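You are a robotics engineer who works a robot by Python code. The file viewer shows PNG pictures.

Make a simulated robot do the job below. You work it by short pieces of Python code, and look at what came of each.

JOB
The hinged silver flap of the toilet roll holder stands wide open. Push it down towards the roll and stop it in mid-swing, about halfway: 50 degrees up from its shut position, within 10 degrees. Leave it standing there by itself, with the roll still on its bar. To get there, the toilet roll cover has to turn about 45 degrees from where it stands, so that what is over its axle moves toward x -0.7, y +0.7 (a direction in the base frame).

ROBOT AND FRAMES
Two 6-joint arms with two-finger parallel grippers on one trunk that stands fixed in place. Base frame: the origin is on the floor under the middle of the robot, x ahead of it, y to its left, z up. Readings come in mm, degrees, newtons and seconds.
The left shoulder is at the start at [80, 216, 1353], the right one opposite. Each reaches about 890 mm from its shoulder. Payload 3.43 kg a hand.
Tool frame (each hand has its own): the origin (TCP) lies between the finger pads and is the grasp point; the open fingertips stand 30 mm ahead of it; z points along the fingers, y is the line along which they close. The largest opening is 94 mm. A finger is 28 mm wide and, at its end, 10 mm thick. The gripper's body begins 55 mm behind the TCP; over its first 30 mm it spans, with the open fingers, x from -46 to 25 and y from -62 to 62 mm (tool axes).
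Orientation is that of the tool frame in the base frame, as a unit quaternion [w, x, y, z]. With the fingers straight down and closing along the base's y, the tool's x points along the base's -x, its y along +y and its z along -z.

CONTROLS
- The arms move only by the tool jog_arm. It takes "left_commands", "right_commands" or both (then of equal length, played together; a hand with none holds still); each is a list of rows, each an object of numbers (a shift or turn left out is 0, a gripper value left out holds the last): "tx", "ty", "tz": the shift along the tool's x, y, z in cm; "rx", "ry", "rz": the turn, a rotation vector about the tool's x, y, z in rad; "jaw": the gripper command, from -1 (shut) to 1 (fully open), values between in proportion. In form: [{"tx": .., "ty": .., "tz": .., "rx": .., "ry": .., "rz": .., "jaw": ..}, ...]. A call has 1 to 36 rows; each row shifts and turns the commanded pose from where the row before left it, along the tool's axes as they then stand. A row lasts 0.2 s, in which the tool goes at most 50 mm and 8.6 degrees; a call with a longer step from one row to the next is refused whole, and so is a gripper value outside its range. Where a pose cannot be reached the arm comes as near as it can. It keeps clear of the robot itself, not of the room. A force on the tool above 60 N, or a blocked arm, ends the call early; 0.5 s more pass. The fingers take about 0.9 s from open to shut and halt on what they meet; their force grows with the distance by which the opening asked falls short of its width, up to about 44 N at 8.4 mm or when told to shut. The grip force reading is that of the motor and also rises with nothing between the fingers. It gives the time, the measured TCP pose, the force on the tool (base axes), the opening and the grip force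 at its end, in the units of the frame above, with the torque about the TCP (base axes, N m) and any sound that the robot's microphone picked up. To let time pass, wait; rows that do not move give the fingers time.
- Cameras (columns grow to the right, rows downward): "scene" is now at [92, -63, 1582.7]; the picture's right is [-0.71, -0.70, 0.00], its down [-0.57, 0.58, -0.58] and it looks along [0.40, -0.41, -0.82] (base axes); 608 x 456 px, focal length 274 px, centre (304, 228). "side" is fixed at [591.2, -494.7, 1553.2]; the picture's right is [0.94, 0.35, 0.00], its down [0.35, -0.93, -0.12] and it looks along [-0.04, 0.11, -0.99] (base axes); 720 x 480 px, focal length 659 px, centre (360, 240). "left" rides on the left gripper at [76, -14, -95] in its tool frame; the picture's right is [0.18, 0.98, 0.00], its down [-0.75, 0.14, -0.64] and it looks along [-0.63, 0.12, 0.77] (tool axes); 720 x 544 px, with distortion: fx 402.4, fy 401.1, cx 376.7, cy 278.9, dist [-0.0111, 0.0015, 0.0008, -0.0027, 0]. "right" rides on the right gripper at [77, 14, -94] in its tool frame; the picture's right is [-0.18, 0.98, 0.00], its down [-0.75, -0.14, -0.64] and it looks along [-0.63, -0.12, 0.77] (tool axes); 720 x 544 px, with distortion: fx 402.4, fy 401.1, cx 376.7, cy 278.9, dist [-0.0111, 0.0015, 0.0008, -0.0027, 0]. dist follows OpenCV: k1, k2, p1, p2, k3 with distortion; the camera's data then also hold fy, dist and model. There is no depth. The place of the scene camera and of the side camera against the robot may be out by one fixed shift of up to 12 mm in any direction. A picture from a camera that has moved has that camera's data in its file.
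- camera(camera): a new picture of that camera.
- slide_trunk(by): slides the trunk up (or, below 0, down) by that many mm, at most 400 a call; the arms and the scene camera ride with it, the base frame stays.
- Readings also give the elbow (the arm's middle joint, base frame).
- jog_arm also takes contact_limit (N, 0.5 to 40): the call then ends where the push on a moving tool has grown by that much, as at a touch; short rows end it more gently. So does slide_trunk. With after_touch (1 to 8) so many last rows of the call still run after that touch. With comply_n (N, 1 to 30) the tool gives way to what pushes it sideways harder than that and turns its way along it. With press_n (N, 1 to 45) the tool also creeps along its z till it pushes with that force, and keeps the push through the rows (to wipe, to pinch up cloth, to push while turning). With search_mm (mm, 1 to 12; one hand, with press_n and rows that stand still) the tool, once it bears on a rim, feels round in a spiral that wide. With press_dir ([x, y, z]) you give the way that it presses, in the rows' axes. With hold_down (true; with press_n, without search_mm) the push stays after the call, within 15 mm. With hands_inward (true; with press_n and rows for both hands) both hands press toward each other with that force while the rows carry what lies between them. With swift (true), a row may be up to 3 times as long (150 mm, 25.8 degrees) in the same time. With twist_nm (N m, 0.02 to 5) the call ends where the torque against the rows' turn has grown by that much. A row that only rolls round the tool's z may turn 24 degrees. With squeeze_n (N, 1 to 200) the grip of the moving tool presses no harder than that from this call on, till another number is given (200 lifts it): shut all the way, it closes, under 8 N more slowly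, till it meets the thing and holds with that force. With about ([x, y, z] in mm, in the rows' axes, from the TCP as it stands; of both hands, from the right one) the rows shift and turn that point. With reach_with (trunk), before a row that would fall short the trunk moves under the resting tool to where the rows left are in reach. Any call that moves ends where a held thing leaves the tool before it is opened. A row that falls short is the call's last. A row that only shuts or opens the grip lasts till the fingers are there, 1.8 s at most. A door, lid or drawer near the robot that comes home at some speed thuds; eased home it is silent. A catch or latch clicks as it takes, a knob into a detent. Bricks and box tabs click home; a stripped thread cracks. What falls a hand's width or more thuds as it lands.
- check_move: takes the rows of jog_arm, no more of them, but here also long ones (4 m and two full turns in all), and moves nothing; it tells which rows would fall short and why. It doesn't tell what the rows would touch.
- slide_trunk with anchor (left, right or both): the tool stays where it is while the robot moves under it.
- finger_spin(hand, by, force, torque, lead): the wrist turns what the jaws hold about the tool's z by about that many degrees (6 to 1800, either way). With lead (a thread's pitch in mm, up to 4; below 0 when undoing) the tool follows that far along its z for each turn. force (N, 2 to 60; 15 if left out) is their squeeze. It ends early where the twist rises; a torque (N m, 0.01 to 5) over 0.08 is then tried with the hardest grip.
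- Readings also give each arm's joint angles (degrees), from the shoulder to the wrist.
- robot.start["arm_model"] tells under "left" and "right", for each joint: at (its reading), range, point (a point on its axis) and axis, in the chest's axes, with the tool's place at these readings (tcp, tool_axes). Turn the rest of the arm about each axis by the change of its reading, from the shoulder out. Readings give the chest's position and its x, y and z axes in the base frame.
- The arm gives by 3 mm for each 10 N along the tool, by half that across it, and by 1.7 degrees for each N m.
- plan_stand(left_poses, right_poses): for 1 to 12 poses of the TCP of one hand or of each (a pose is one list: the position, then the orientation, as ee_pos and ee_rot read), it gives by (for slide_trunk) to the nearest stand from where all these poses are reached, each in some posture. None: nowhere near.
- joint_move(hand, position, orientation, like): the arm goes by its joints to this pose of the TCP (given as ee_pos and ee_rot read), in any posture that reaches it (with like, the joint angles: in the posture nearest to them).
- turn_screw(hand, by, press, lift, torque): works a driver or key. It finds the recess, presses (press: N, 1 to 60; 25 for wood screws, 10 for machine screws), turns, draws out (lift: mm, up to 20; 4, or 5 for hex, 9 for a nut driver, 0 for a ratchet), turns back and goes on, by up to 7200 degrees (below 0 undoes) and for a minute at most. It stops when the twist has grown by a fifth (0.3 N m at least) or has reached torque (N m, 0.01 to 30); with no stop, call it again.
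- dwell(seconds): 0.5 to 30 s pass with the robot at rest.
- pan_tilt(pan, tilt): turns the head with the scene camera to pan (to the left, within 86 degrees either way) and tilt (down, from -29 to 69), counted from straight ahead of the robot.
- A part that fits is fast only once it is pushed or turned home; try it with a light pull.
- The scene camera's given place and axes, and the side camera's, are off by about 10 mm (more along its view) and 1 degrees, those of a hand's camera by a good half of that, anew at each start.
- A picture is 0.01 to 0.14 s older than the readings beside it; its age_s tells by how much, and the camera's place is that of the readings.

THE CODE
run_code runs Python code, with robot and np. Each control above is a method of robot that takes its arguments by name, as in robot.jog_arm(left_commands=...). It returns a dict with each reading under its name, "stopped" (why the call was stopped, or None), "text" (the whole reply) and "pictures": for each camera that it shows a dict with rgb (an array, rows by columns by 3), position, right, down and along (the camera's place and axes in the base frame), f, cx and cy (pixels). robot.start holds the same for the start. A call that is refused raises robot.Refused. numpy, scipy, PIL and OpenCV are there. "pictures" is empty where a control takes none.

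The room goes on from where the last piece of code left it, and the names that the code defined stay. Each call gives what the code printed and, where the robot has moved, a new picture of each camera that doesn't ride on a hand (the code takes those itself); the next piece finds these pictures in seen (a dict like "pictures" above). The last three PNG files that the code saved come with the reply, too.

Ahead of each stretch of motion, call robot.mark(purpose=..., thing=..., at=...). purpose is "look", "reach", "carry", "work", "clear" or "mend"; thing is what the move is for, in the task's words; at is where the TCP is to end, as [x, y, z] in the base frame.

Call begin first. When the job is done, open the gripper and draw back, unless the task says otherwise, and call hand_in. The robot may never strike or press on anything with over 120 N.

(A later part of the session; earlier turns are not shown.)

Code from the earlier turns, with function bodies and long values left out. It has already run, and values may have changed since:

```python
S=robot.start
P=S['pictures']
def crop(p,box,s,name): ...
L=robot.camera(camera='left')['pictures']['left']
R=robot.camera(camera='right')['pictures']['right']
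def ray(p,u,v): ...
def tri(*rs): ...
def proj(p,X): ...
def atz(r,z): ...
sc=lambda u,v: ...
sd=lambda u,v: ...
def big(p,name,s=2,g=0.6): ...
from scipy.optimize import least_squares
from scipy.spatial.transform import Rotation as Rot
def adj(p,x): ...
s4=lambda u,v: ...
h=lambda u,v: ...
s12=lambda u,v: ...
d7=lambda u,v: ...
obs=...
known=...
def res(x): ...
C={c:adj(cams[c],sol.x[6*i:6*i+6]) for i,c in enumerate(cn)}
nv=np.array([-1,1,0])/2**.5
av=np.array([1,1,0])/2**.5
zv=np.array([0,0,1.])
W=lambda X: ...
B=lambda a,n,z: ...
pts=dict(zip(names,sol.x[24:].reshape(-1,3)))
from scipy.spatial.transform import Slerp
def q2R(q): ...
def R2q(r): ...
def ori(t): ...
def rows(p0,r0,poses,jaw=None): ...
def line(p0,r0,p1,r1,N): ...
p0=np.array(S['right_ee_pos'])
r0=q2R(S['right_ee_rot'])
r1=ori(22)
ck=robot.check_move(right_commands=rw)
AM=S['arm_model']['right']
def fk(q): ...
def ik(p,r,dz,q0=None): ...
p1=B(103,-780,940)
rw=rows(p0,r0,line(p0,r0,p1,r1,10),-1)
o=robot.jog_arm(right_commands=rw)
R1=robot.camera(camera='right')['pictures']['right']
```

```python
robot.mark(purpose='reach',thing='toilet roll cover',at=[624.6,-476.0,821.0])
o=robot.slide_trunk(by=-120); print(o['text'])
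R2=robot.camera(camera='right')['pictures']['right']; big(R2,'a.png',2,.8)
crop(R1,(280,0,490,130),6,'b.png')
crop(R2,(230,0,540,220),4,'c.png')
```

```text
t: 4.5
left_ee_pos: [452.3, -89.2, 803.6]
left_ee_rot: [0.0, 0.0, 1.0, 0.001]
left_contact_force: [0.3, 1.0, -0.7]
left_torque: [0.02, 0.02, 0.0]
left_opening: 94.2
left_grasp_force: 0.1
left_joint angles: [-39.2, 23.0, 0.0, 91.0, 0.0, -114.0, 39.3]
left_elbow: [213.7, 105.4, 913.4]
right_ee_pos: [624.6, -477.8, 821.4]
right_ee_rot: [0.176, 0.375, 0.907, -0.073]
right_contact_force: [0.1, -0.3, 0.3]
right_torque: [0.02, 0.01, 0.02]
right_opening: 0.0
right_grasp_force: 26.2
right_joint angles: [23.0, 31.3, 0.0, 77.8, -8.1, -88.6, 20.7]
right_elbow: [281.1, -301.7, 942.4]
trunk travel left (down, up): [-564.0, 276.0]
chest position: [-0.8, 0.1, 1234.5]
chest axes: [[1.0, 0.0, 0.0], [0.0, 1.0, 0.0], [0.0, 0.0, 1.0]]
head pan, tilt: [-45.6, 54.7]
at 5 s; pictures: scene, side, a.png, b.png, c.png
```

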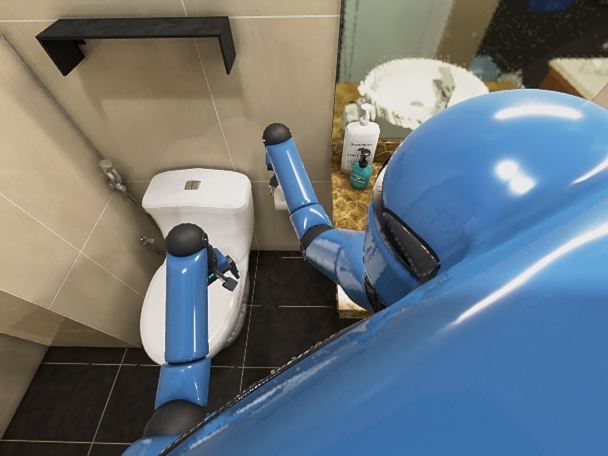

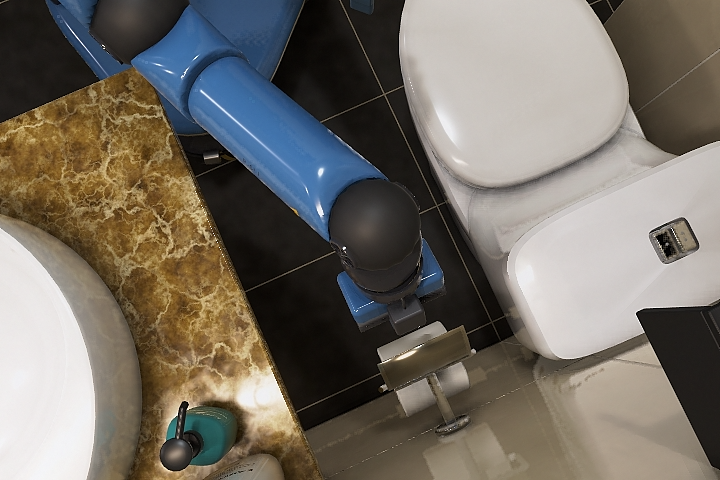

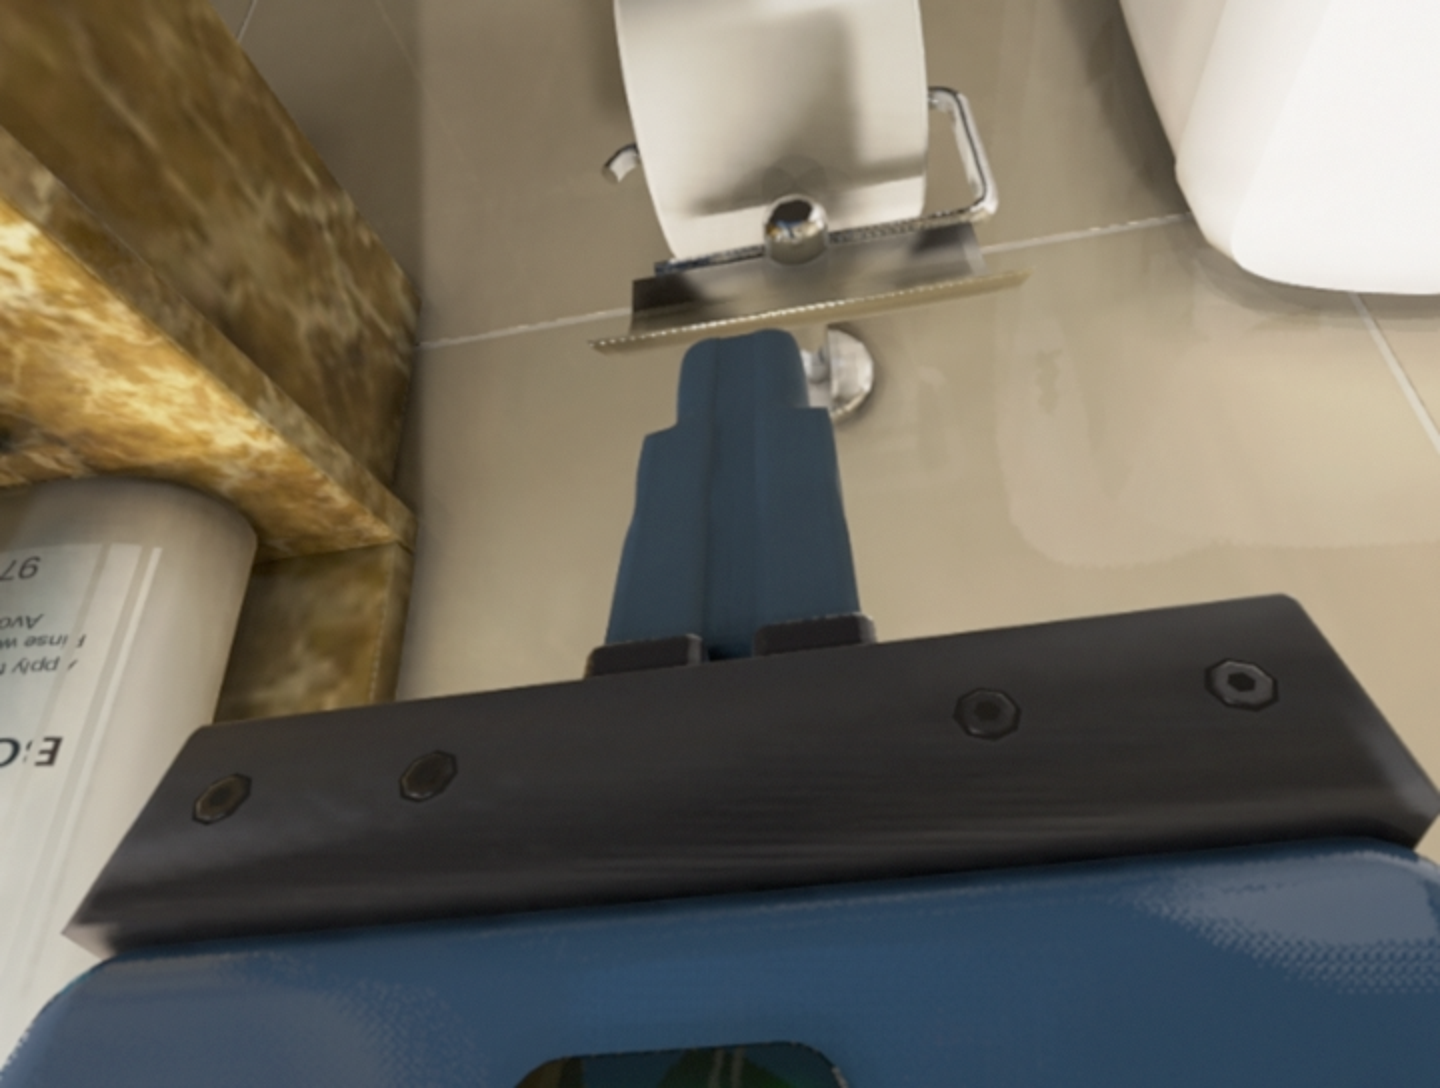

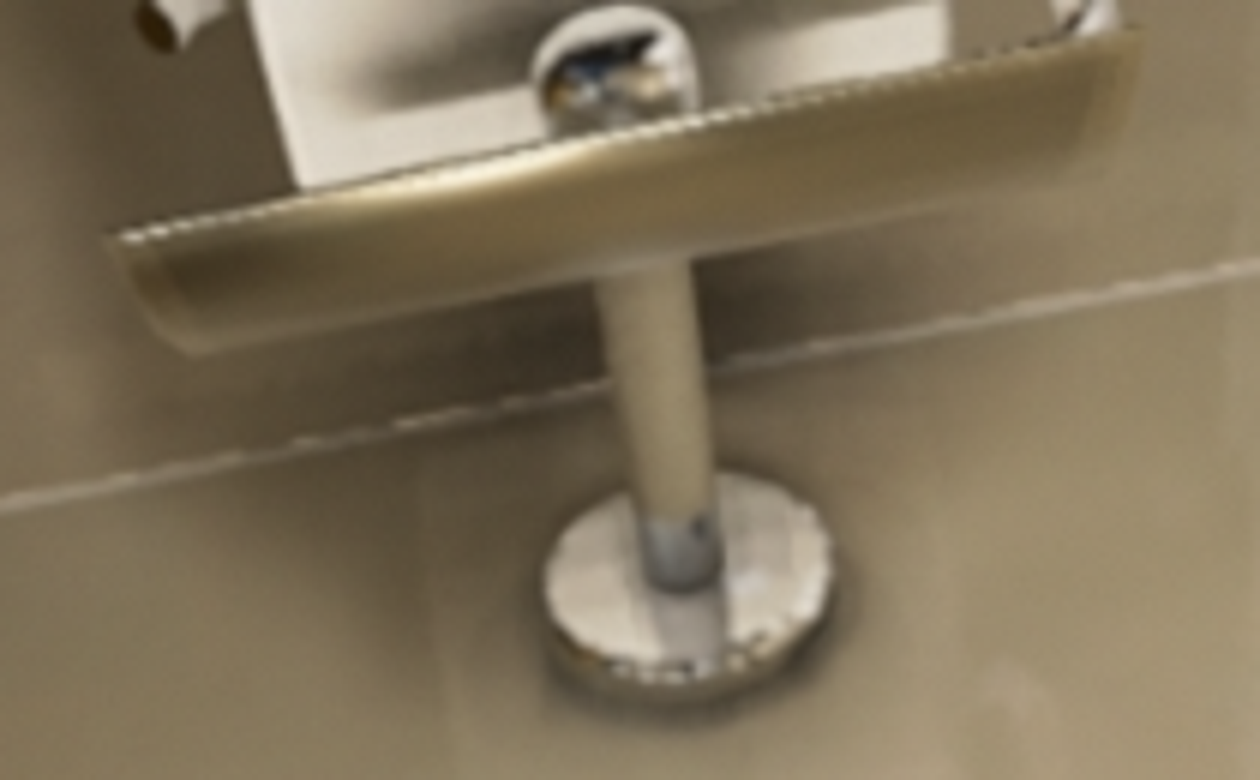

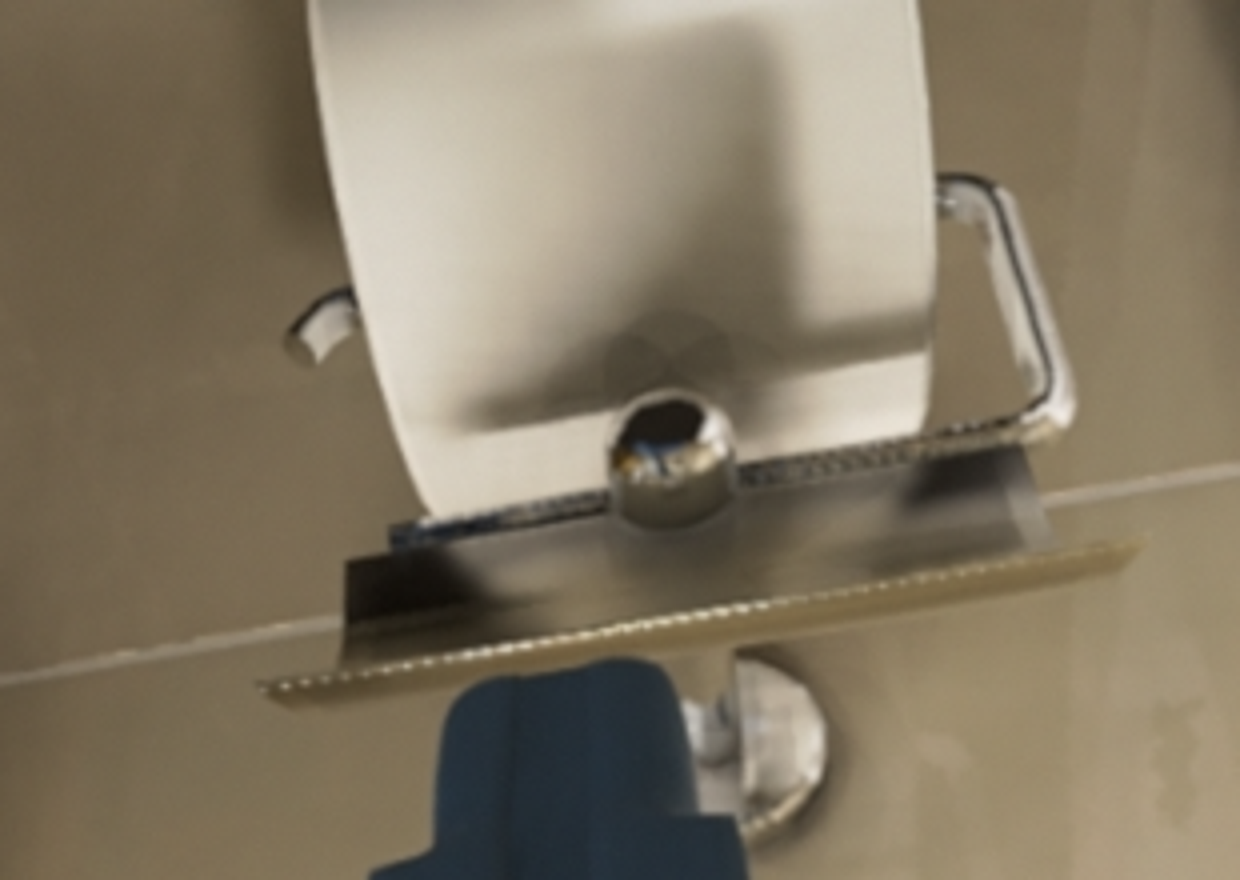

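```python
def adjc(p,x):
    A=np.stack([p['right'],p['down'],p['along']],1); return adj(p,np.r_[A@x[:3],A@x[3:]])
views={'scene':(P['scene'],0),'side':(P['side'],1),'right':(R,2),'left':(L,3),'R1':(R1,2),'R2':(R2,2)}
c1=lambda u,v:(280+u/6,v/6); c2=lambda u,v:(230+u/4,v/4)
obs['topL'].update(R1=c1(1141,30),R2=c2(1147,537)); obs['topR'].update(R1=c1(104,238),R2=c2(255,684))
obs['barend'].update(R1=c1(157,28),R2=c2(299,348))
obs['rose'].update(R1=c1(686,572))
obs['ball']=dict(R1=c1(615,85),R2=c2(672,458),scene=s12(403,422))
obs['wallx']=dict(R1=h(445,192),R2=h(418,346))
obs['hingeL'].update(R2=c2(1052,415))
def fit():
    global C,pts,cor
    names=list(obs)
    X0=[known[n] if n in known else tri(*[ray(views[c][0],*uv) for c,uv in obs[n].items()])[0] for n in names]
    def res(x):
        C={c:adjc(p,x[6*i:6*i+6]) for c,(p,i) in views.items()}; X=x[24:].reshape(-1,3); r=[]
        for i in range(4):
            k=1 if i<2 else .55
            r+=list(x[6*i:6*i+3]/(10*k))+list(x[6*i+3:6*i+6]/(.8*k))
        for n,Xi in zip(names,X):
            for c,uv in obs[n].items(): r+=list((proj(C[c],Xi)[0]+.5-uv)/(1. if n not in('ccorner','hingeL','rose','wallx') else 2))
            if n[0]=='F': r.append(Xi[2]/2)
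            if n in known: r+=list((Xi-known[n])/3)
        return np.array(r)
    sol=least_squares(res,np.r_[np.zeros(24),np.ravel(X0)],loss='soft_l1'); print(sol.cost)
    cor=sol.x[:24].reshape(4,6); print(cor)
    C={c:adjc(p,cor[i]) for c,(p,i) in views.items()}
    pts=dict(zip(names,sol.x[24:].reshape(-1,3)))
    for n in names: print(n,pts[n],W(pts[n]))
fit()
def ata(r,a): o,d=r; return o+d*(a-o@av)/(d@av)
aR=W(pts['topR'])[0]; aL=W(pts['topL'])[0]
print('R side edge, R2',[W(ata(ray(C['R2'],*c2(*uv)),aR)) for uv in[(255,684),(290,708),(341,668),(346,562),(390,535)]])
print('R side edge, R1',[W(ata(ray(C['R1'],*c1(*uv)),aR)) for uv in[(104,238),(135,290),(165,333),(195,356)]])
print('L side edge, R2',[W(ata(ray(C['R2'],*c2(*uv)),aL)) for uv in[(1147,537),(1120,570),(1055,545),(1025,447)]])
print('L side edge, R1',[W(ata(ray(C['R1'],*c1(*uv)),aL)) for uv in[(1141,30),(1136,100),(1118,160)]])
for c in('R1','R2','side'): print(c,W(C[c]['position']))
print([W(ray(C['side'],*d7(*uv))[0]+ray(C['side'],*d7(*uv))[1]*850) for uv in[(200,598),(778,345)]])
```

```text
13.192006177981582
[[-4.8 -0.2 -4.2 -0.9 -1.1 -0.3]
 [-9.2  3.  -1.9  0.1 -0.1  0.5]
 [-5.2 13.6 -3.5 -0.   0.4 -0.1]
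 [-0.3  0.5  1.4 -0.1  0.  -0.1]]
F0 [ 903.1 -435.9   -0.2] [ 330.3 -946.8   -0.2]
F1 [ 871.5 -402.7   -0.2] [ 331.4 -901.    -0.2]
F2 [ 660.4 -186.5   -0.2] [ 335.1 -598.9   -0.2]
F3 [448.4  27.    0.4] [ 336.1 -298.     0.4]
rose [ 746.3 -591.1  657.5] [ 109.7 -945.7  657.5]
topL [ 702.7 -465.9  741.2] [ 167.4 -826.3  741.2]
topR [ 620.9 -546.2  741.4] [  52.8 -825.3  741.4]
barend [ 643.9 -584.   612.2] [  42.3 -868.2  612.2]
hingeL [ 738.1 -490.7  666.8] [ 174.9 -868.9  666.8]
btn [ 934.9 -262.3  689.2] [ 475.7 -846.5  689.2]
ccorner [ 197.  -286.   714.1] [ -62.9 -341.5  714.1]
tipA [ 358.2 -421.6  851.4] [ -44.8 -551.4  851.4]
tipB [ 358.1 -528.   851.1] [-120.2 -626.5  851.1]
tipL [ 450.9 -140.3  891.9] [ 219.6 -418.   891.9]
ball [ 683.2 -526.8  676.6] [ 110.6 -855.5  676.6]
wallx [ 612.1 -731.4  597.5] [ -84.3 -950.   597.5]
R side edge, R2 [array([  52.8, -826.5,  740.4]), array([  52.8, -840.2,  732.3]), array([  52.8, -864.1,  702.1]), array([  52.8, -866.7,  675. ]), array([  52.8, -896.4,  635.7])]
R side edge, R1 [array([  52.8, -825.6,  742. ]), array([  52.8, -835.8,  735.4]), array([  52.8, -846.5,  727.1]), array([  52.8, -858.2,  713.9])]
L side edge, R2 [array([ 167.4, -825.6,  742.3]), array([ 167.4, -838.3,  734.6]), array([ 167.4, -862.4,  703.7]), array([ 167.4, -862.8,  680.8])]
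L side edge, R1 [array([ 167.4, -826.1,  742.1]), array([ 167.4, -834.2,  740.6]), array([ 167.4, -846.2,  731.2])]
R1 [ 113.1 -674.6 1013.6]
R2 [ 111.7 -674.8  893.8]
side [  58.5 -766.9 1554.8]
[array([  51.7, -863.3,  710.3]), array([ 164.6, -865.5,  717.2])]
at 5 s; pictures: none, as the robot has not moved
```

```python
T=lambda x,y,z:p0+r0.apply([x,y,z])
for nm,c in(('nom',R),('fit',C['right'])):
    print(nm,proj(c,np.array([T(14,-47,30),T(14,47,30),T(-14,-47,30),T(-14,47,30)])).ravel()*2)
    for uv,y in[((476,381),-47),((1019,289),47),((527,497),-47),((1016,428),47)]:
        o_,d_=ray(c,*h(*uv)); o_=r0.inv().apply(o_-p0); d_=r0.inv().apply(d_); print('  ',o_+d_*(30-o_[2])/d_[2])
for n,a,b in[('topL',(1141,30),(1147,537)),('topR',(104,238),(255,684)),('ball',(615,85),(672,458)),('barend',(157,28),(299,348)),('postbase',(683,560),(712,733)),('roseR',(832,560),(827,735))]:
    print(n,W(tri(ray(R1,*c1(*a)),ray(R2,*c2(*b)))[0]),W(tri(ray(C['R1'],*c1(*a)),ray(C['R2'],*c2(*b)))[0]))
print(R1['position'],R2['position'])
```

```text
nom [ 476.8  413.8 1015.4  324.6  532.2  535.1 1011.7  464.4]
   [ 20.1 -44.6  30. ]
   [20.  47.4 30. ]
   [ -4.9 -44.7  30. ]
   [-6.1 47.6 30. ]
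fit [ 507.2  341.3 1033.9  251.8  557.4  467.9 1027.4  396.2]
   [  7.4 -55.7  30. ]
   [ 7.8 44.7 30. ]
   [-19.8 -55.7  30. ]
   [-20.8  45.   30. ]
topL [ 173.  -823.9  728.4] [ 167.6 -826.4  741.5]
topR [  58.1 -823.6  726.9] [  52.6 -826.8  740.1]
ball [ 116.1 -852.8  664. ] [ 110.9 -855.8  676.9]
barend [  47.9 -865.2  599. ] [  42.7 -868.7  611.9]
postbase [ 115.2 -938.   648.2] [ 110.6 -941.   661.3]
roseR [ 139.3 -940.8  651.4] [ 134.7 -943.8  664.6]
[ 560.  -390.7 1000.3] [ 559.2 -391.9  880.5]
at 5 s; pictures: none, as the robot has not moved
```

```python
pL=np.array(S['left_ee_pos']); rL=q2R(S['left_ee_rot'])
for i,(uv,xy) in enumerate([((476,381),(13,-47)),((1019,289),(13,47)),((527,497),(-13,-47)),((1016,428),(-13,47))]):
    obs['k%d'%i]=dict(right=h(*uv)); known['k%d'%i]=T(*xy,30)
obs['rose'].pop('R1')
obs['postbase']=dict(R1=c1(683,560),R2=c2(712,733),side=d7(637,825),scene=s12(411,262))
import inspect
def fit():
    global C,pts,cor
    names=list(obs)
    X0=[known[n] if n in known else tri(*[ray(views[c][0],*uv) for c,uv in obs[n].items()])[0] for n in names]
    def res(x):
        C={c:adjc(p,x[6*i:6*i+6]) for c,(p,i) in views.items()}; X=x[24:].reshape(-1,3); r=[]
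        for i in range(4):
            k=1 if i<2 else .55
            r+=list(x[6*i:6*i+3]/(10*k))+list(x[6*i+3:6*i+6]/(.8*k))
        for n,Xi in zip(names,X):
            for c,uv in obs[n].items(): r+=list((proj(C[c],Xi)[0]+.5-uv)/(1. if n not in('ccorner','hingeL','rose','wallx','postbase') else 2))
            if n[0]=='F': r.append(Xi[2]/2)
            if n in known: r+=list((Xi-known[n])/(1.2 if n[0]=='k' else 3))
        return np.array(r)
    sol=least_squares(res,np.r_[np.zeros(24),np.ravel(X0)]); print(sol.cost)
    cor=sol.x[:24].reshape(4,6); print(cor)
    C={c:adjc(p,cor[i]) for c,(p,i) in views.items()}
    pts=dict(zip(names,sol.x[24:].reshape(-1,3)))
    for n in names: print(n,pts[n],W(pts[n]))
fit()
aR=W(pts['topR'])[0]; aL=W(pts['topL'])[0]
print('R side edge, R2',[W(ata(ray(C['R2'],*c2(*uv)),aR)) for uv in[(255,684),(290,708),(341,668),(346,562)]])
print('R side edge, R1',[W(ata(ray(C['R1'],*c1(*uv)),aR)) for uv in[(104,238),(135,290),(165,333),(195,356)]])
print('L side edge, R2',[W(ata(ray(C['R2'],*c2(*uv)),aL)) for uv in[(1147,537),(1120,570),(1055,545),(1025,447)]])
print('L side edge, R1',[W(ata(ray(C['R1'],*c1(*uv)),aL)) for uv in[(1141,30),(1136,100),(1118,160)]])
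```

```text
22.637123638088173
[[-6.2  3.4 -0.4 -0.8 -1.2 -0.5]
 [-5.6  0.4 -5.8 -0.1 -0.2  0.2]
 [-1.1  6.2 -1.2 -0.3  0.2 -0.1]
 [-0.4  0.3  2.6 -0.2  0.1 -0.1]]
F0 [ 904.6 -434.3   -0.5] [ 332.6 -946.8   -0.5]
F1 [ 872.9 -401.1   -0.5] [ 333.6 -900.9   -0.5]
F2 [ 661.2 -185.6   -0.2] [ 336.3 -598.8   -0.2]
F3 [449.4  26.7   0.5] [ 336.6 -298.8    0.5]
rose [ 749.7 -590.1  655.4] [ 112.8 -947.3  655.4]
topL [ 706.6 -463.5  733.9] [ 171.9 -827.4  733.9]
topR [ 624.6 -544.8  733.2] [  56.4 -826.9  733.2]
barend [ 647.9 -583.3  603. ] [  45.7 -870.6  603. ]
hingeL [ 742.2 -488.6  659.5] [ 179.3 -870.3  659.5]
btn [ 938.9 -257.6  685.7] [ 481.7 -846.   685.7]
ccorner [ 197.4 -285.   715. ] [ -61.9 -341.1  715. ]
tipA [ 358.2 -420.5  850.5] [ -44.  -550.6  850.5]
tipB [ 358.3 -527.4  850. ] [-119.6 -626.3  850. ]
tipL [ 450.4 -139.1  891.5] [ 220.2 -416.9  891.5]
ball [ 687.5 -525.4  668.2] [ 114.7 -857.7  668.2]
wallx [ 615.5 -731.   589.9] [ -81.6 -952.1  589.9]
k0 [ 338.4 -524.   852.6] [-131.3 -609.8  852.6]
k1 [ 338.6 -428.5  851.9] [ -63.6 -542.4  851.9]
k2 [ 364.4 -524.2  852.5] [-112.9 -628.3  852.5]
k3 [ 365.5 -428.5  852.4] [ -44.5 -561.4  852.4]
postbase [ 747.6 -586.8  652.9] [ 113.7 -943.5  652.9]
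R side edge, R2 [array([  56.4, -828.2,  732.1]), array([  56.4, -842. ,  724.1]), array([  56.4, -866. ,  694. ]), array([  56.4, -868.7,  666.8])]
R side edge, R1 [array([  56.4, -827.6,  733. ]), array([  56.4, -837.8,  726.5]), array([  56.4, -848.6,  718.3]), array([  56.4, -860.3,  705.3])]
L side edge, R2 [array([ 171.9, -826.3,  735.2]), array([ 171.9, -839.2,  727.4]), array([ 171.9, -863.9,  696.2]), array([ 171.9, -864.5,  673. ])]
L side edge, R1 [array([ 171.9, -827.8,  733.9]), array([ 171.9, -836.1,  732.4]), array([ 171.9, -848.3,  722.8])]
at 5 s; pictures: none, as the robot has not moved
```

```python
Hn,Hz,A0=-870.,659.,114.
off=r1.apply([13,0,30])
tcp=lambda n,z:B(A0,n,z)-off
pc=np.array(o['right_ee_pos']); rc=q2R(o['right_ee_rot'])
pre=tcp(-843,744)
mid=(pc+pre)/2+B(0,-12,12)
s=np.arange(1,7)/6; s=s*s*(3-2*s); sl=Slerp([0,1],Rot.concatenate([rc,r1]))
way=[((1-k)**2*pc+2*k*(1-k)*mid+k*k*pre,sl(k)) for k in s]
rad=np.hypot(-839-Hn,727-Hz); th0=np.degrees(np.arctan2(727-Hz,-839-Hn))
arc=[(tcp(-842,737),r1),(tcp(-840.5,731),r1)]+[(tcp(Hn+rad*np.cos(np.radians(th0-d)),Hz+rad*np.sin(np.radians(th0-d))),r1) for d in np.linspace(0,44,13)]
print([W(p+off) for p,_ in way])
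ck=robot.check_move(right_commands=rows(pc,rc,way+arc)); print(ck['text'])
if 'every row' in ck['text']:
    robot.mark(purpose='reach',thing='toilet roll cover',at=[float(x) for x in pre])
    o=robot.jog_arm(right_commands=rows(pc,rc,way)); print(o['stopped'],o['right_ee_pos'],pre,o['right_contact_force'])
    R3=robot.camera(camera='right')['pictures']['right']; big(R3,'a.png',2,.8)
    if o['stopped'] is None and np.linalg.norm(o['right_contact_force'])<3:
        robot.mark(purpose='work',thing='toilet roll cover',at=[float(x) for x in arc[-1][0]])
        o=robot.jog_arm(right_commands=rows(np.array(o['right_ee_pos']),q2R(o['right_ee_rot']),arc),contact_limit=12); print(o['text'],arc[-1][0])
        R4=robot.camera(camera='right')['pictures']['right']; big(R4,'b.png',2,.8)
```

```text
[array([ 104.6, -785.1,  787. ]), array([ 106.4, -800. ,  781.7]), array([ 108.9, -816.8,  772.4]), array([ 111.4, -830.9,  760.2]), array([ 113.2, -839.9,  749. ]), array([ 114., -843.,  744.])]
every row is in reach
None [677.0, -515.8, 775.8] [ 677.3 -516.1  776.7] [0.1, -0.1, 0.2]
t: 9.8
left_ee_pos: [452.3, -89.0, 803.4]
left_ee_rot: [0.0, 0.0, 1.0, 0.001]
left_contact_force: [-0.4, 0.6, 0.8]
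left_torque: [-0.02, -0.01, -0.02]
left_opening: 94.2
left_grasp_force: 0.0
left_joint angles: [-39.2, 23.0, 0.0, 90.9, 0.0, -113.9, 39.3]
left_elbow: [213.7, 105.4, 913.4]
right_ee_pos: [647.8, -485.8, 717.6]
right_ee_rot: [0.177, 0.375, 0.907, -0.073]
right_contact_force: [-0.2, -0.9, -0.5]
right_torque: [0.02, 0.03, 0.02]
right_opening: 0.0
right_grasp_force: 25.5
right_joint angles: [22.8, 35.5, 0.0, 52.0, -8.9, -67.3, 24.1]
right_elbow: [302.5, -308.6, 958.3]
right joints allow a turn about the tool's z of: [140.0, -190.0]
trunk travel left (down, up): [-564.0, 276.0]
chest position: [-0.5, 0.1, 1234.4]
chest axes: [[1.0, 0.0, -0.0003], [0.0, 1.0, 0.0001], [0.0003, -0.0001, 1.0]]
head pan, tilt: [-45.6, 54.7] [ 647.2 -486.   719.1]
at 10 s; pictures: scene, side, a.png, b.png
```

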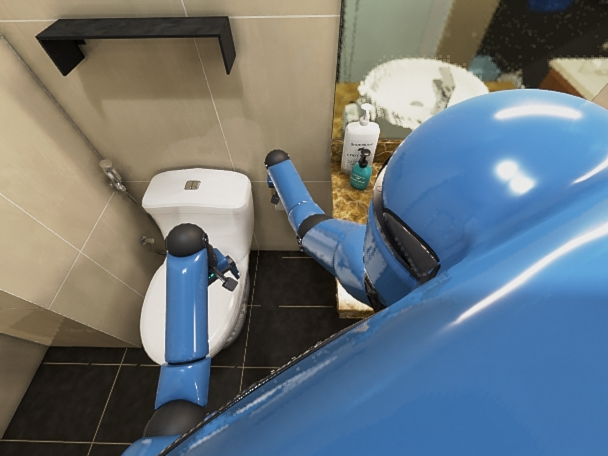

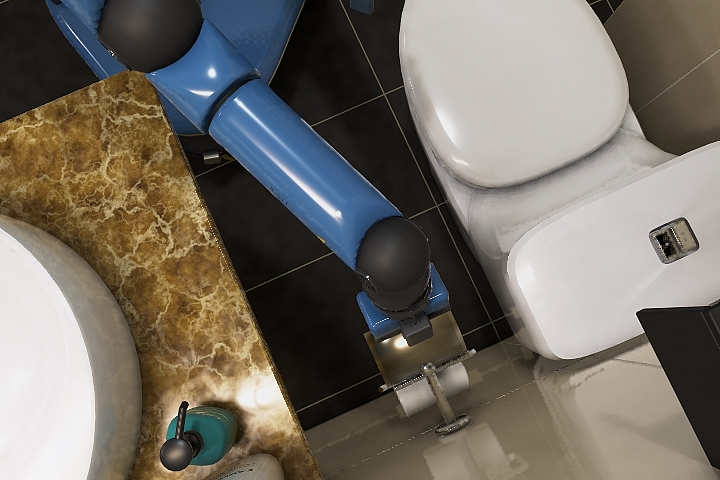

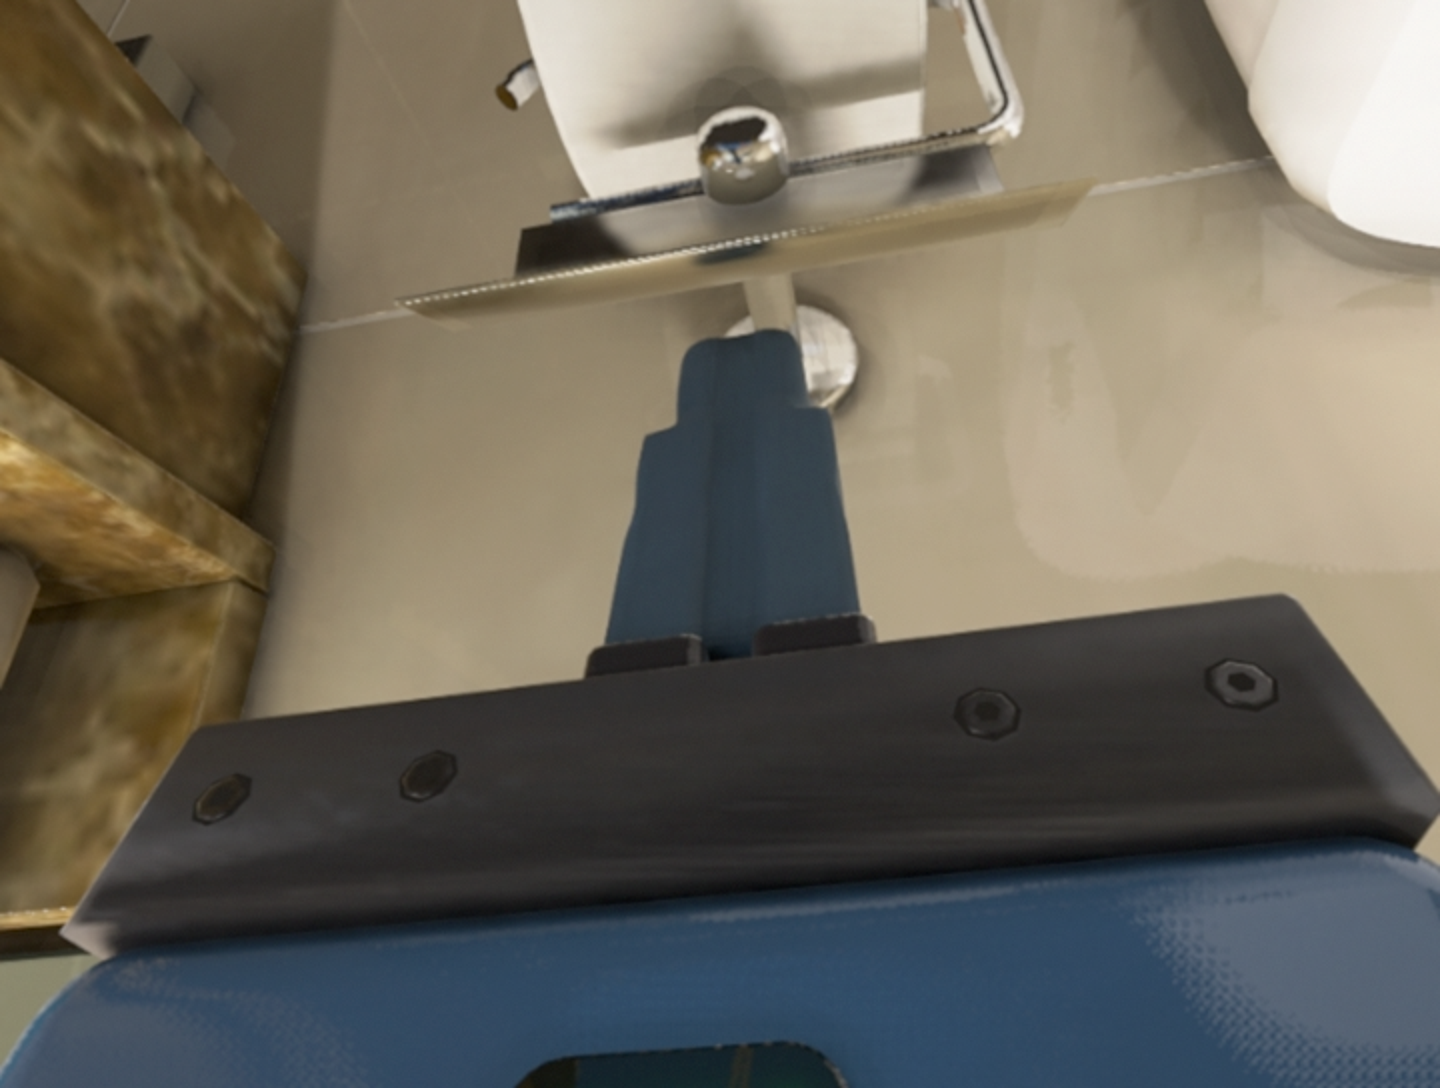

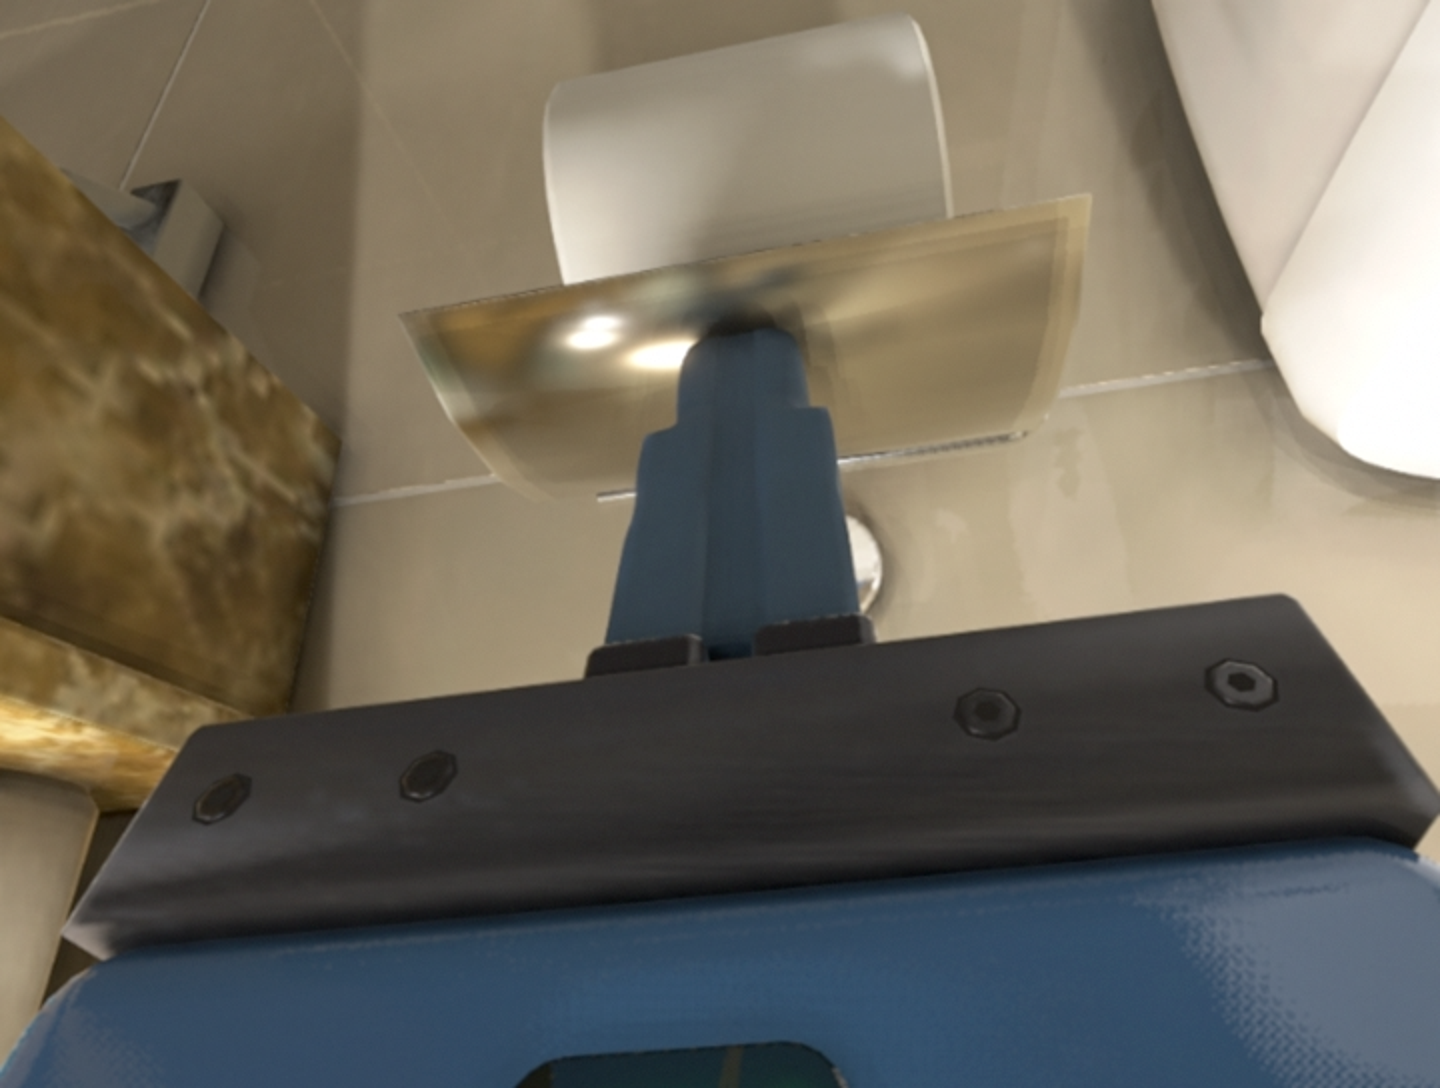

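```python
def corners(p,uvR,uvL):
    c=adjc(p,cor[2]); rR,rL_=ray(c,*uvR),ray(c,*uvL)
    # depth from the known width, edge parallel to the hinge
    e=pts['topL']-pts['topR']
    t=np.linalg.lstsq(np.stack([-rR[1],rL_[1]],1),e,rcond=None)[0]
    XR=rR[0]+t[0]*rR[1]; XL=rL_[0]+t[1]*rL_[1]; m=W((XR+XL)/2)
    return W(XR),W(XL),round(np.hypot(m[1]-Hn,m[2]-Hz),1),round(np.degrees(np.arctan2(m[2]-Hz,m[1]-Hn)),1)
print('R2',*corners(R2,c2(255,684),c2(1147,537)))
print('R3',*corners(R3,h(394,300),h(1099,179)))
print('R4',*corners(R4,h(398,315),h(1092,194)))
crop(seen['side'],(345,280,495,450),6,'a.png')
for ang in(25,15,5):
    print(ang,(proj(C['side'],np.array([B(a,Hn+86*np.cos(np.radians(ang)),Hz+86*np.sin(np.radians(ang))) for a in(aR,aL)]))+.5-[345,280]).ravel()*6)
```

```text
R2 [  56.9 -827.   733.3] [ 172.4 -827.5  734. ] 86.0 60.2
R3 [  57.2 -826.   735.1] [ 172.7 -826.8  736. ] 88.1 60.3
R4 [  57.5 -787.1  678.2] [ 172.9 -787.5  678.7] 85.0 13.2
25 [128.4 343.8 611.6 121.4]
15 [118.4 320.4 593.6 101.8]
5 [113.3 308.1 580.6  93.3]
at 10 s; pictures: a.png
```

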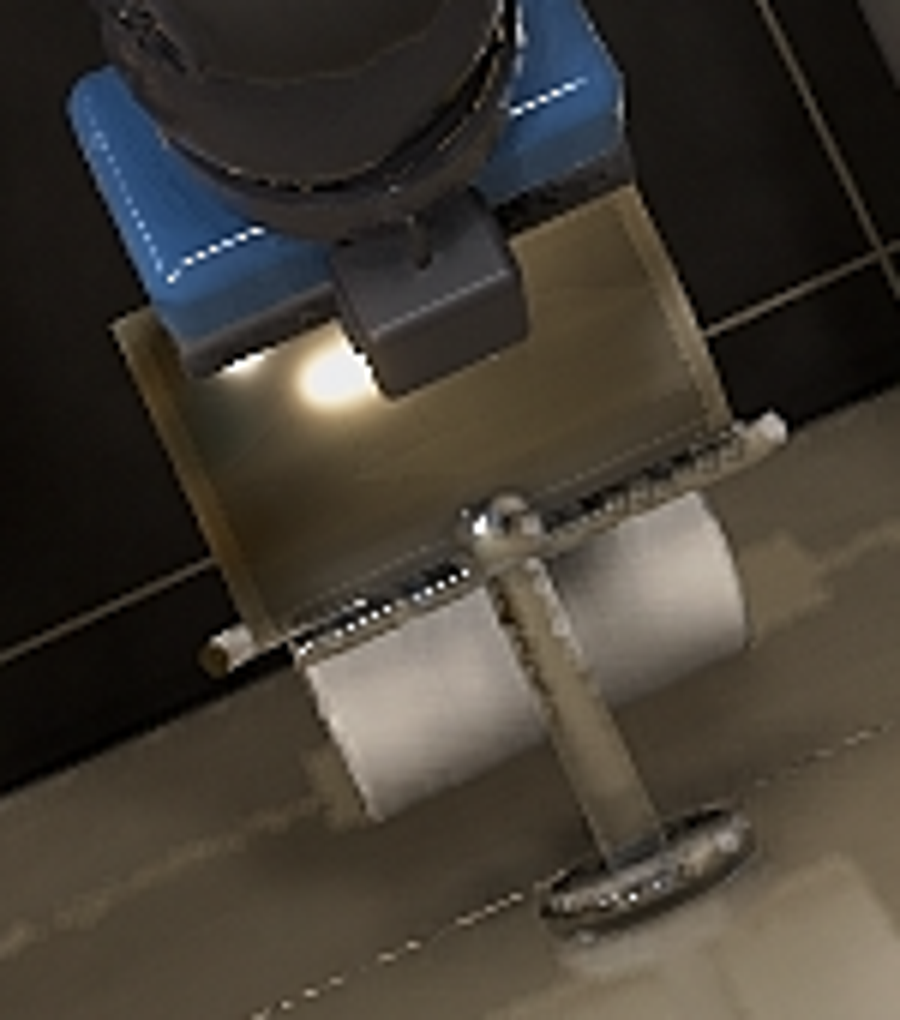

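```python
pc=np.array(o['right_ee_pos']); rc=q2R(o['right_ee_rot'])
pe=pc+B(0,65,115)
rw=rows(pc,rc,line(pc,rc,pe,rc,8))
for k in rw[2:]: k['jaw']=1
robot.mark(purpose='clear',thing='toilet roll cover',at=[float(x) for x in pe])
o=robot.jog_arm(right_commands=rw); print(o['stopped'],o['t'],o['right_ee_pos'],o['right_opening'],o['right_contact_force'])
R5=robot.camera(camera='right')['pictures']['right']
import time; time.sleep(2.5)
o6=robot.camera(camera='right'); R6=o6['pictures']['right']; print(o6.get('t'))
big(R5,'a.png',2,.8); big(R6,'b.png',2,.8)
crop(robot.camera(camera='side')['pictures']['side'],(345,280,495,450),6,'c.png')
```

```text
None 11.8 [601.7, -438.8, 833.2] 93.9 [0.5, -0.7, -0.2]
None
at 12 s; pictures: scene, side, a.png, b.png, c.png
```

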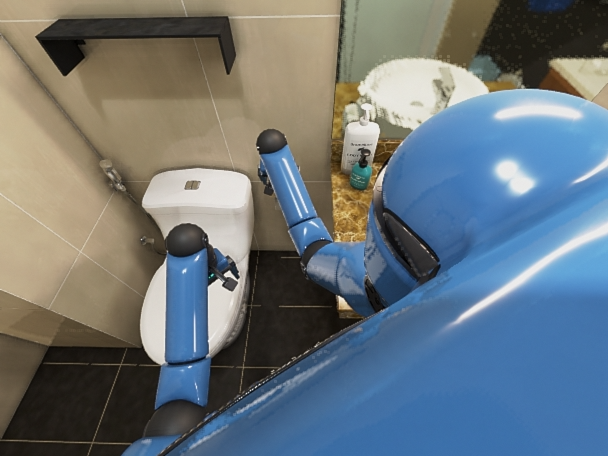

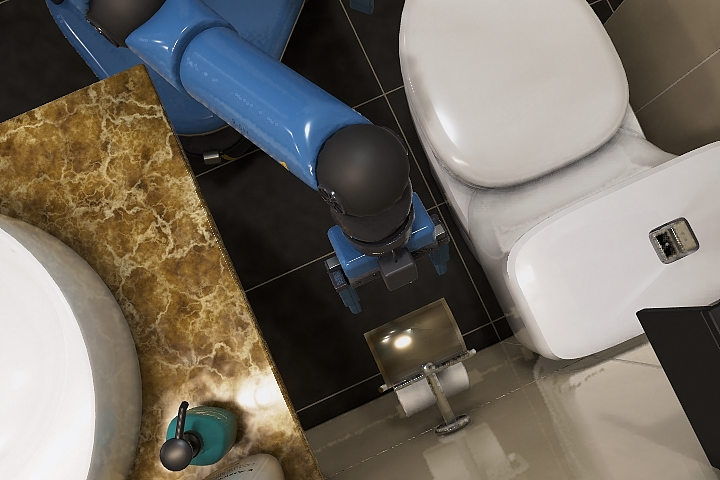

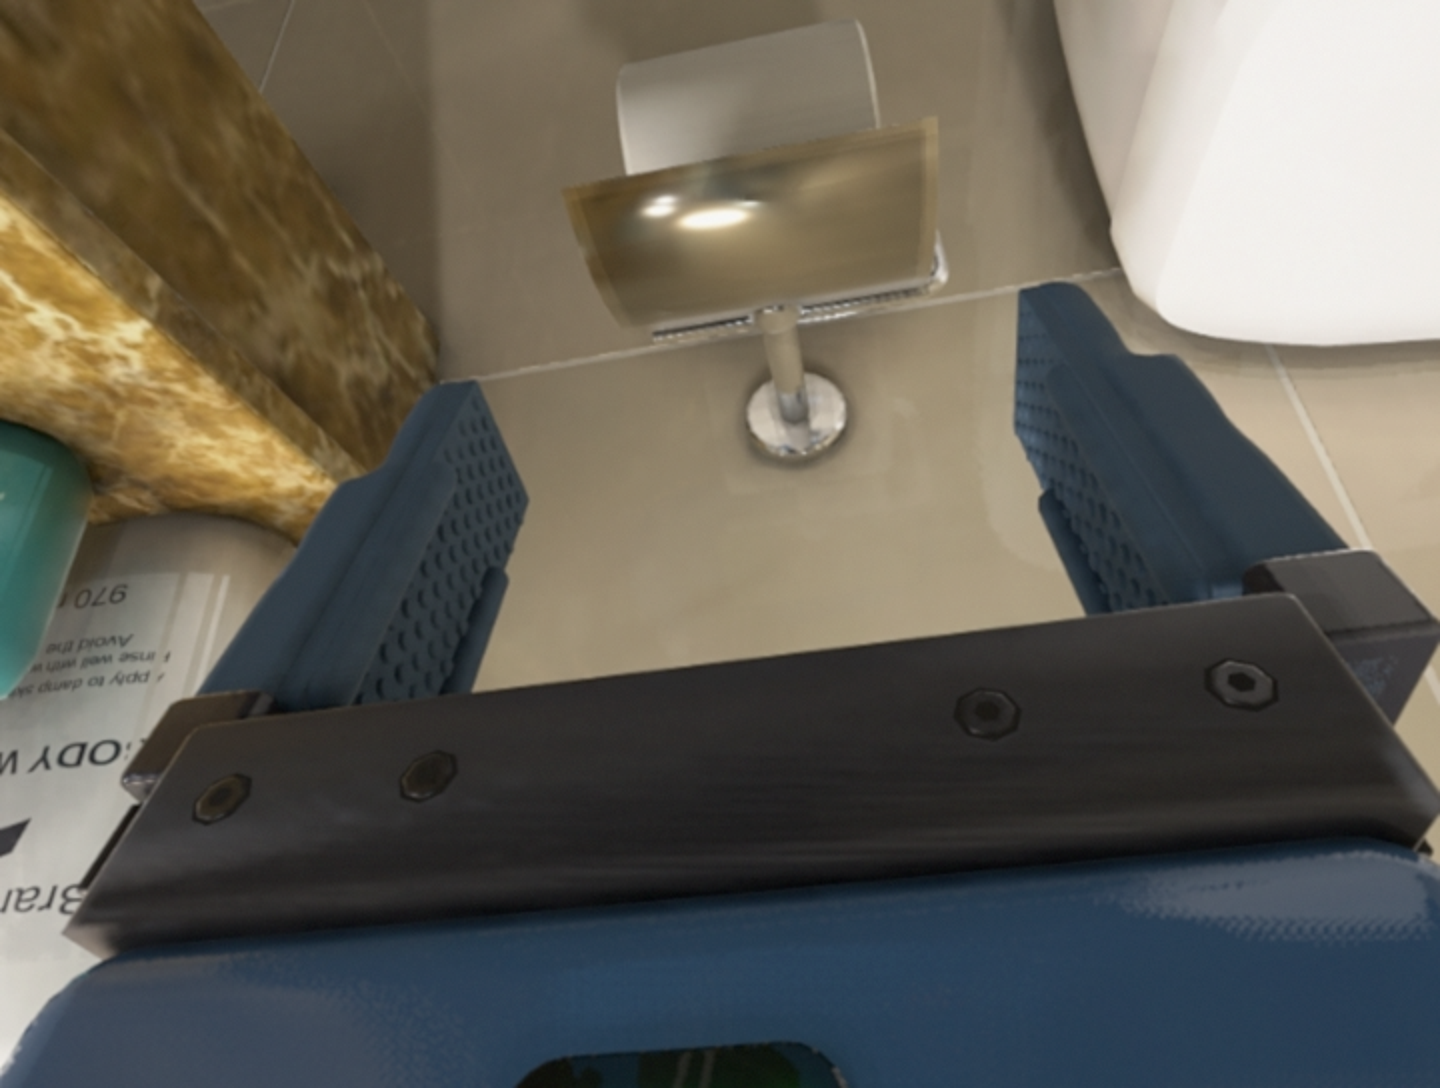

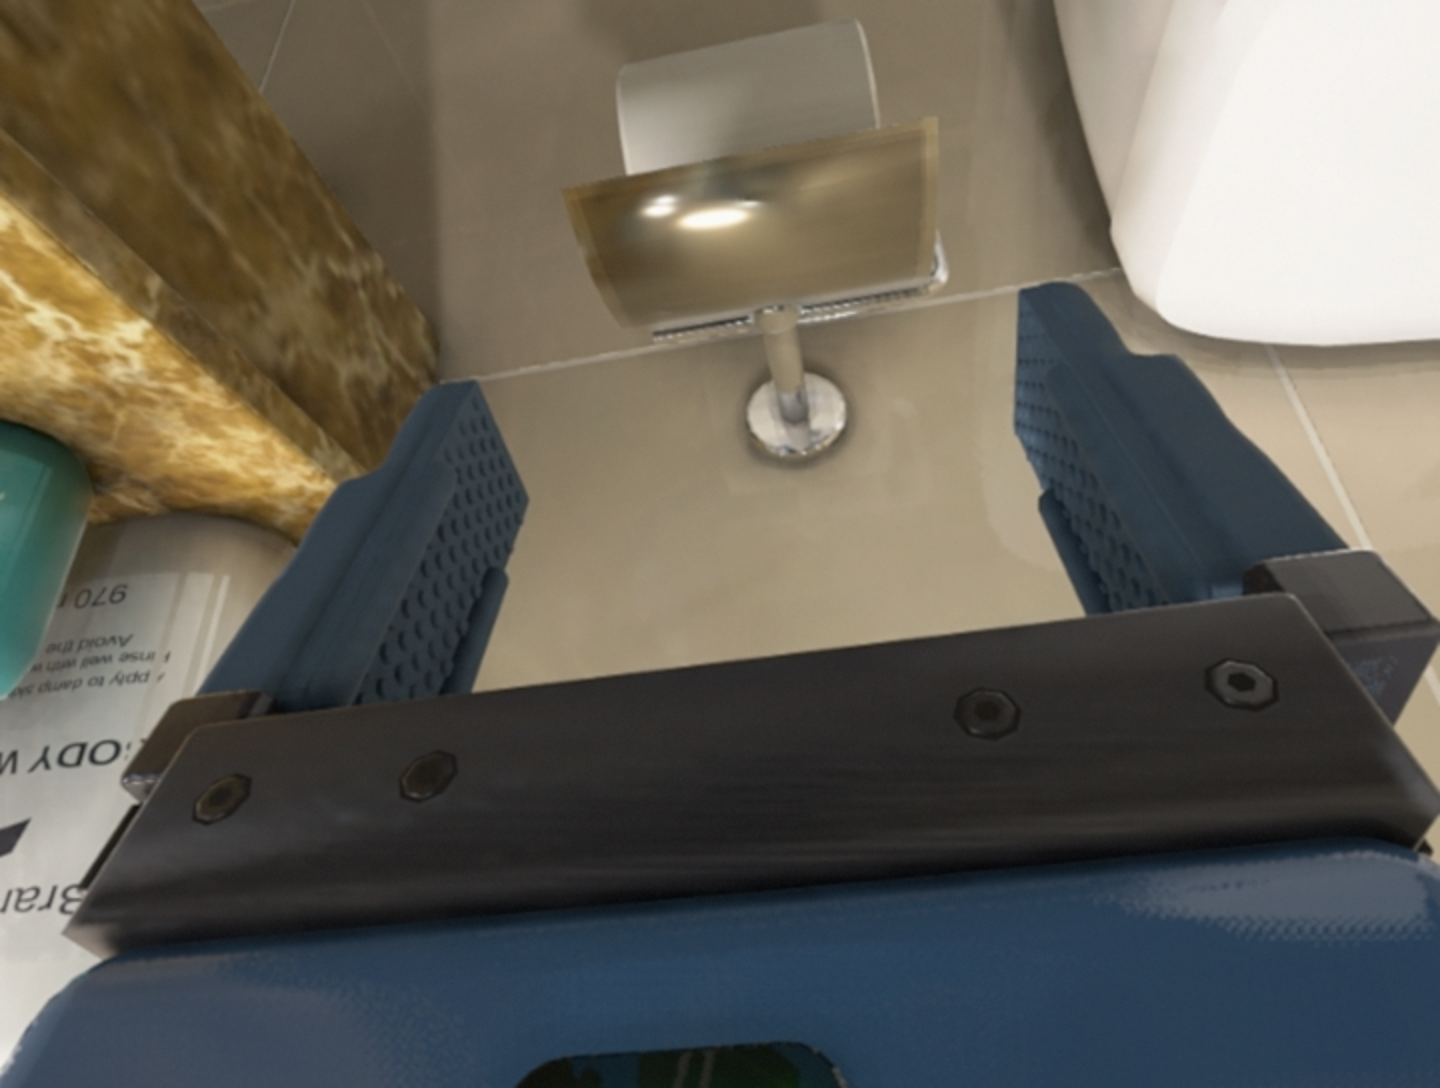

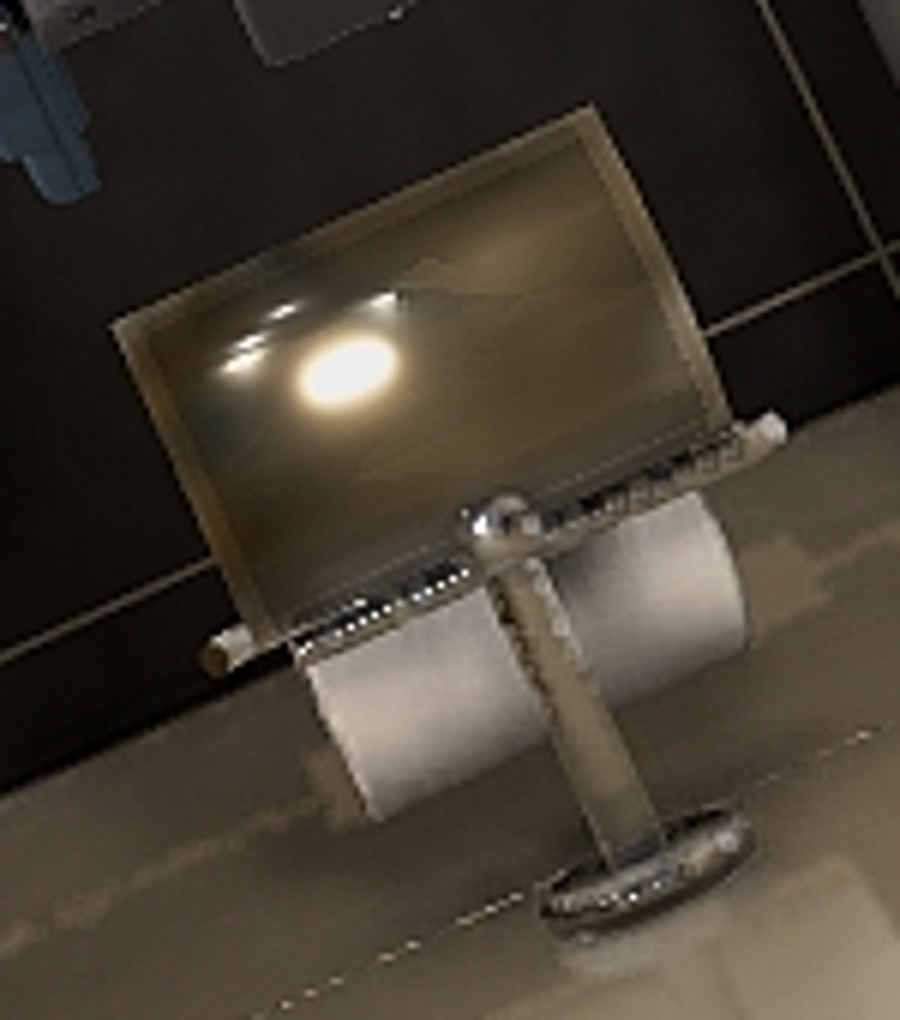

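```python
print(*corners(R6,h(562,190),h(937,117)))
c=adjc(R6,cor[2])
for a,b in[((562,190),(110,325)),((937,117),(592,103))]:
    m=W(tri(ray(c,*h(*a)),ray(C['side'],345+b[0]/6,280+b[1]/6))[0]); print(m,np.degrees(np.arctan2(m[2]-Hz,m[1]-Hn)))
```

```text
[  57.3 -788.1  678.2] [ 172.8 -788.2  678.5] 84.1 13.3
[  55.8 -788.5  676.9] 12.380882529026792
[ 172.4 -787.9  678.9] 13.603972072215672
at 12 s; pictures: none, as the robot has not moved
```

Request:
hand_in()

```text
Handed in.
```

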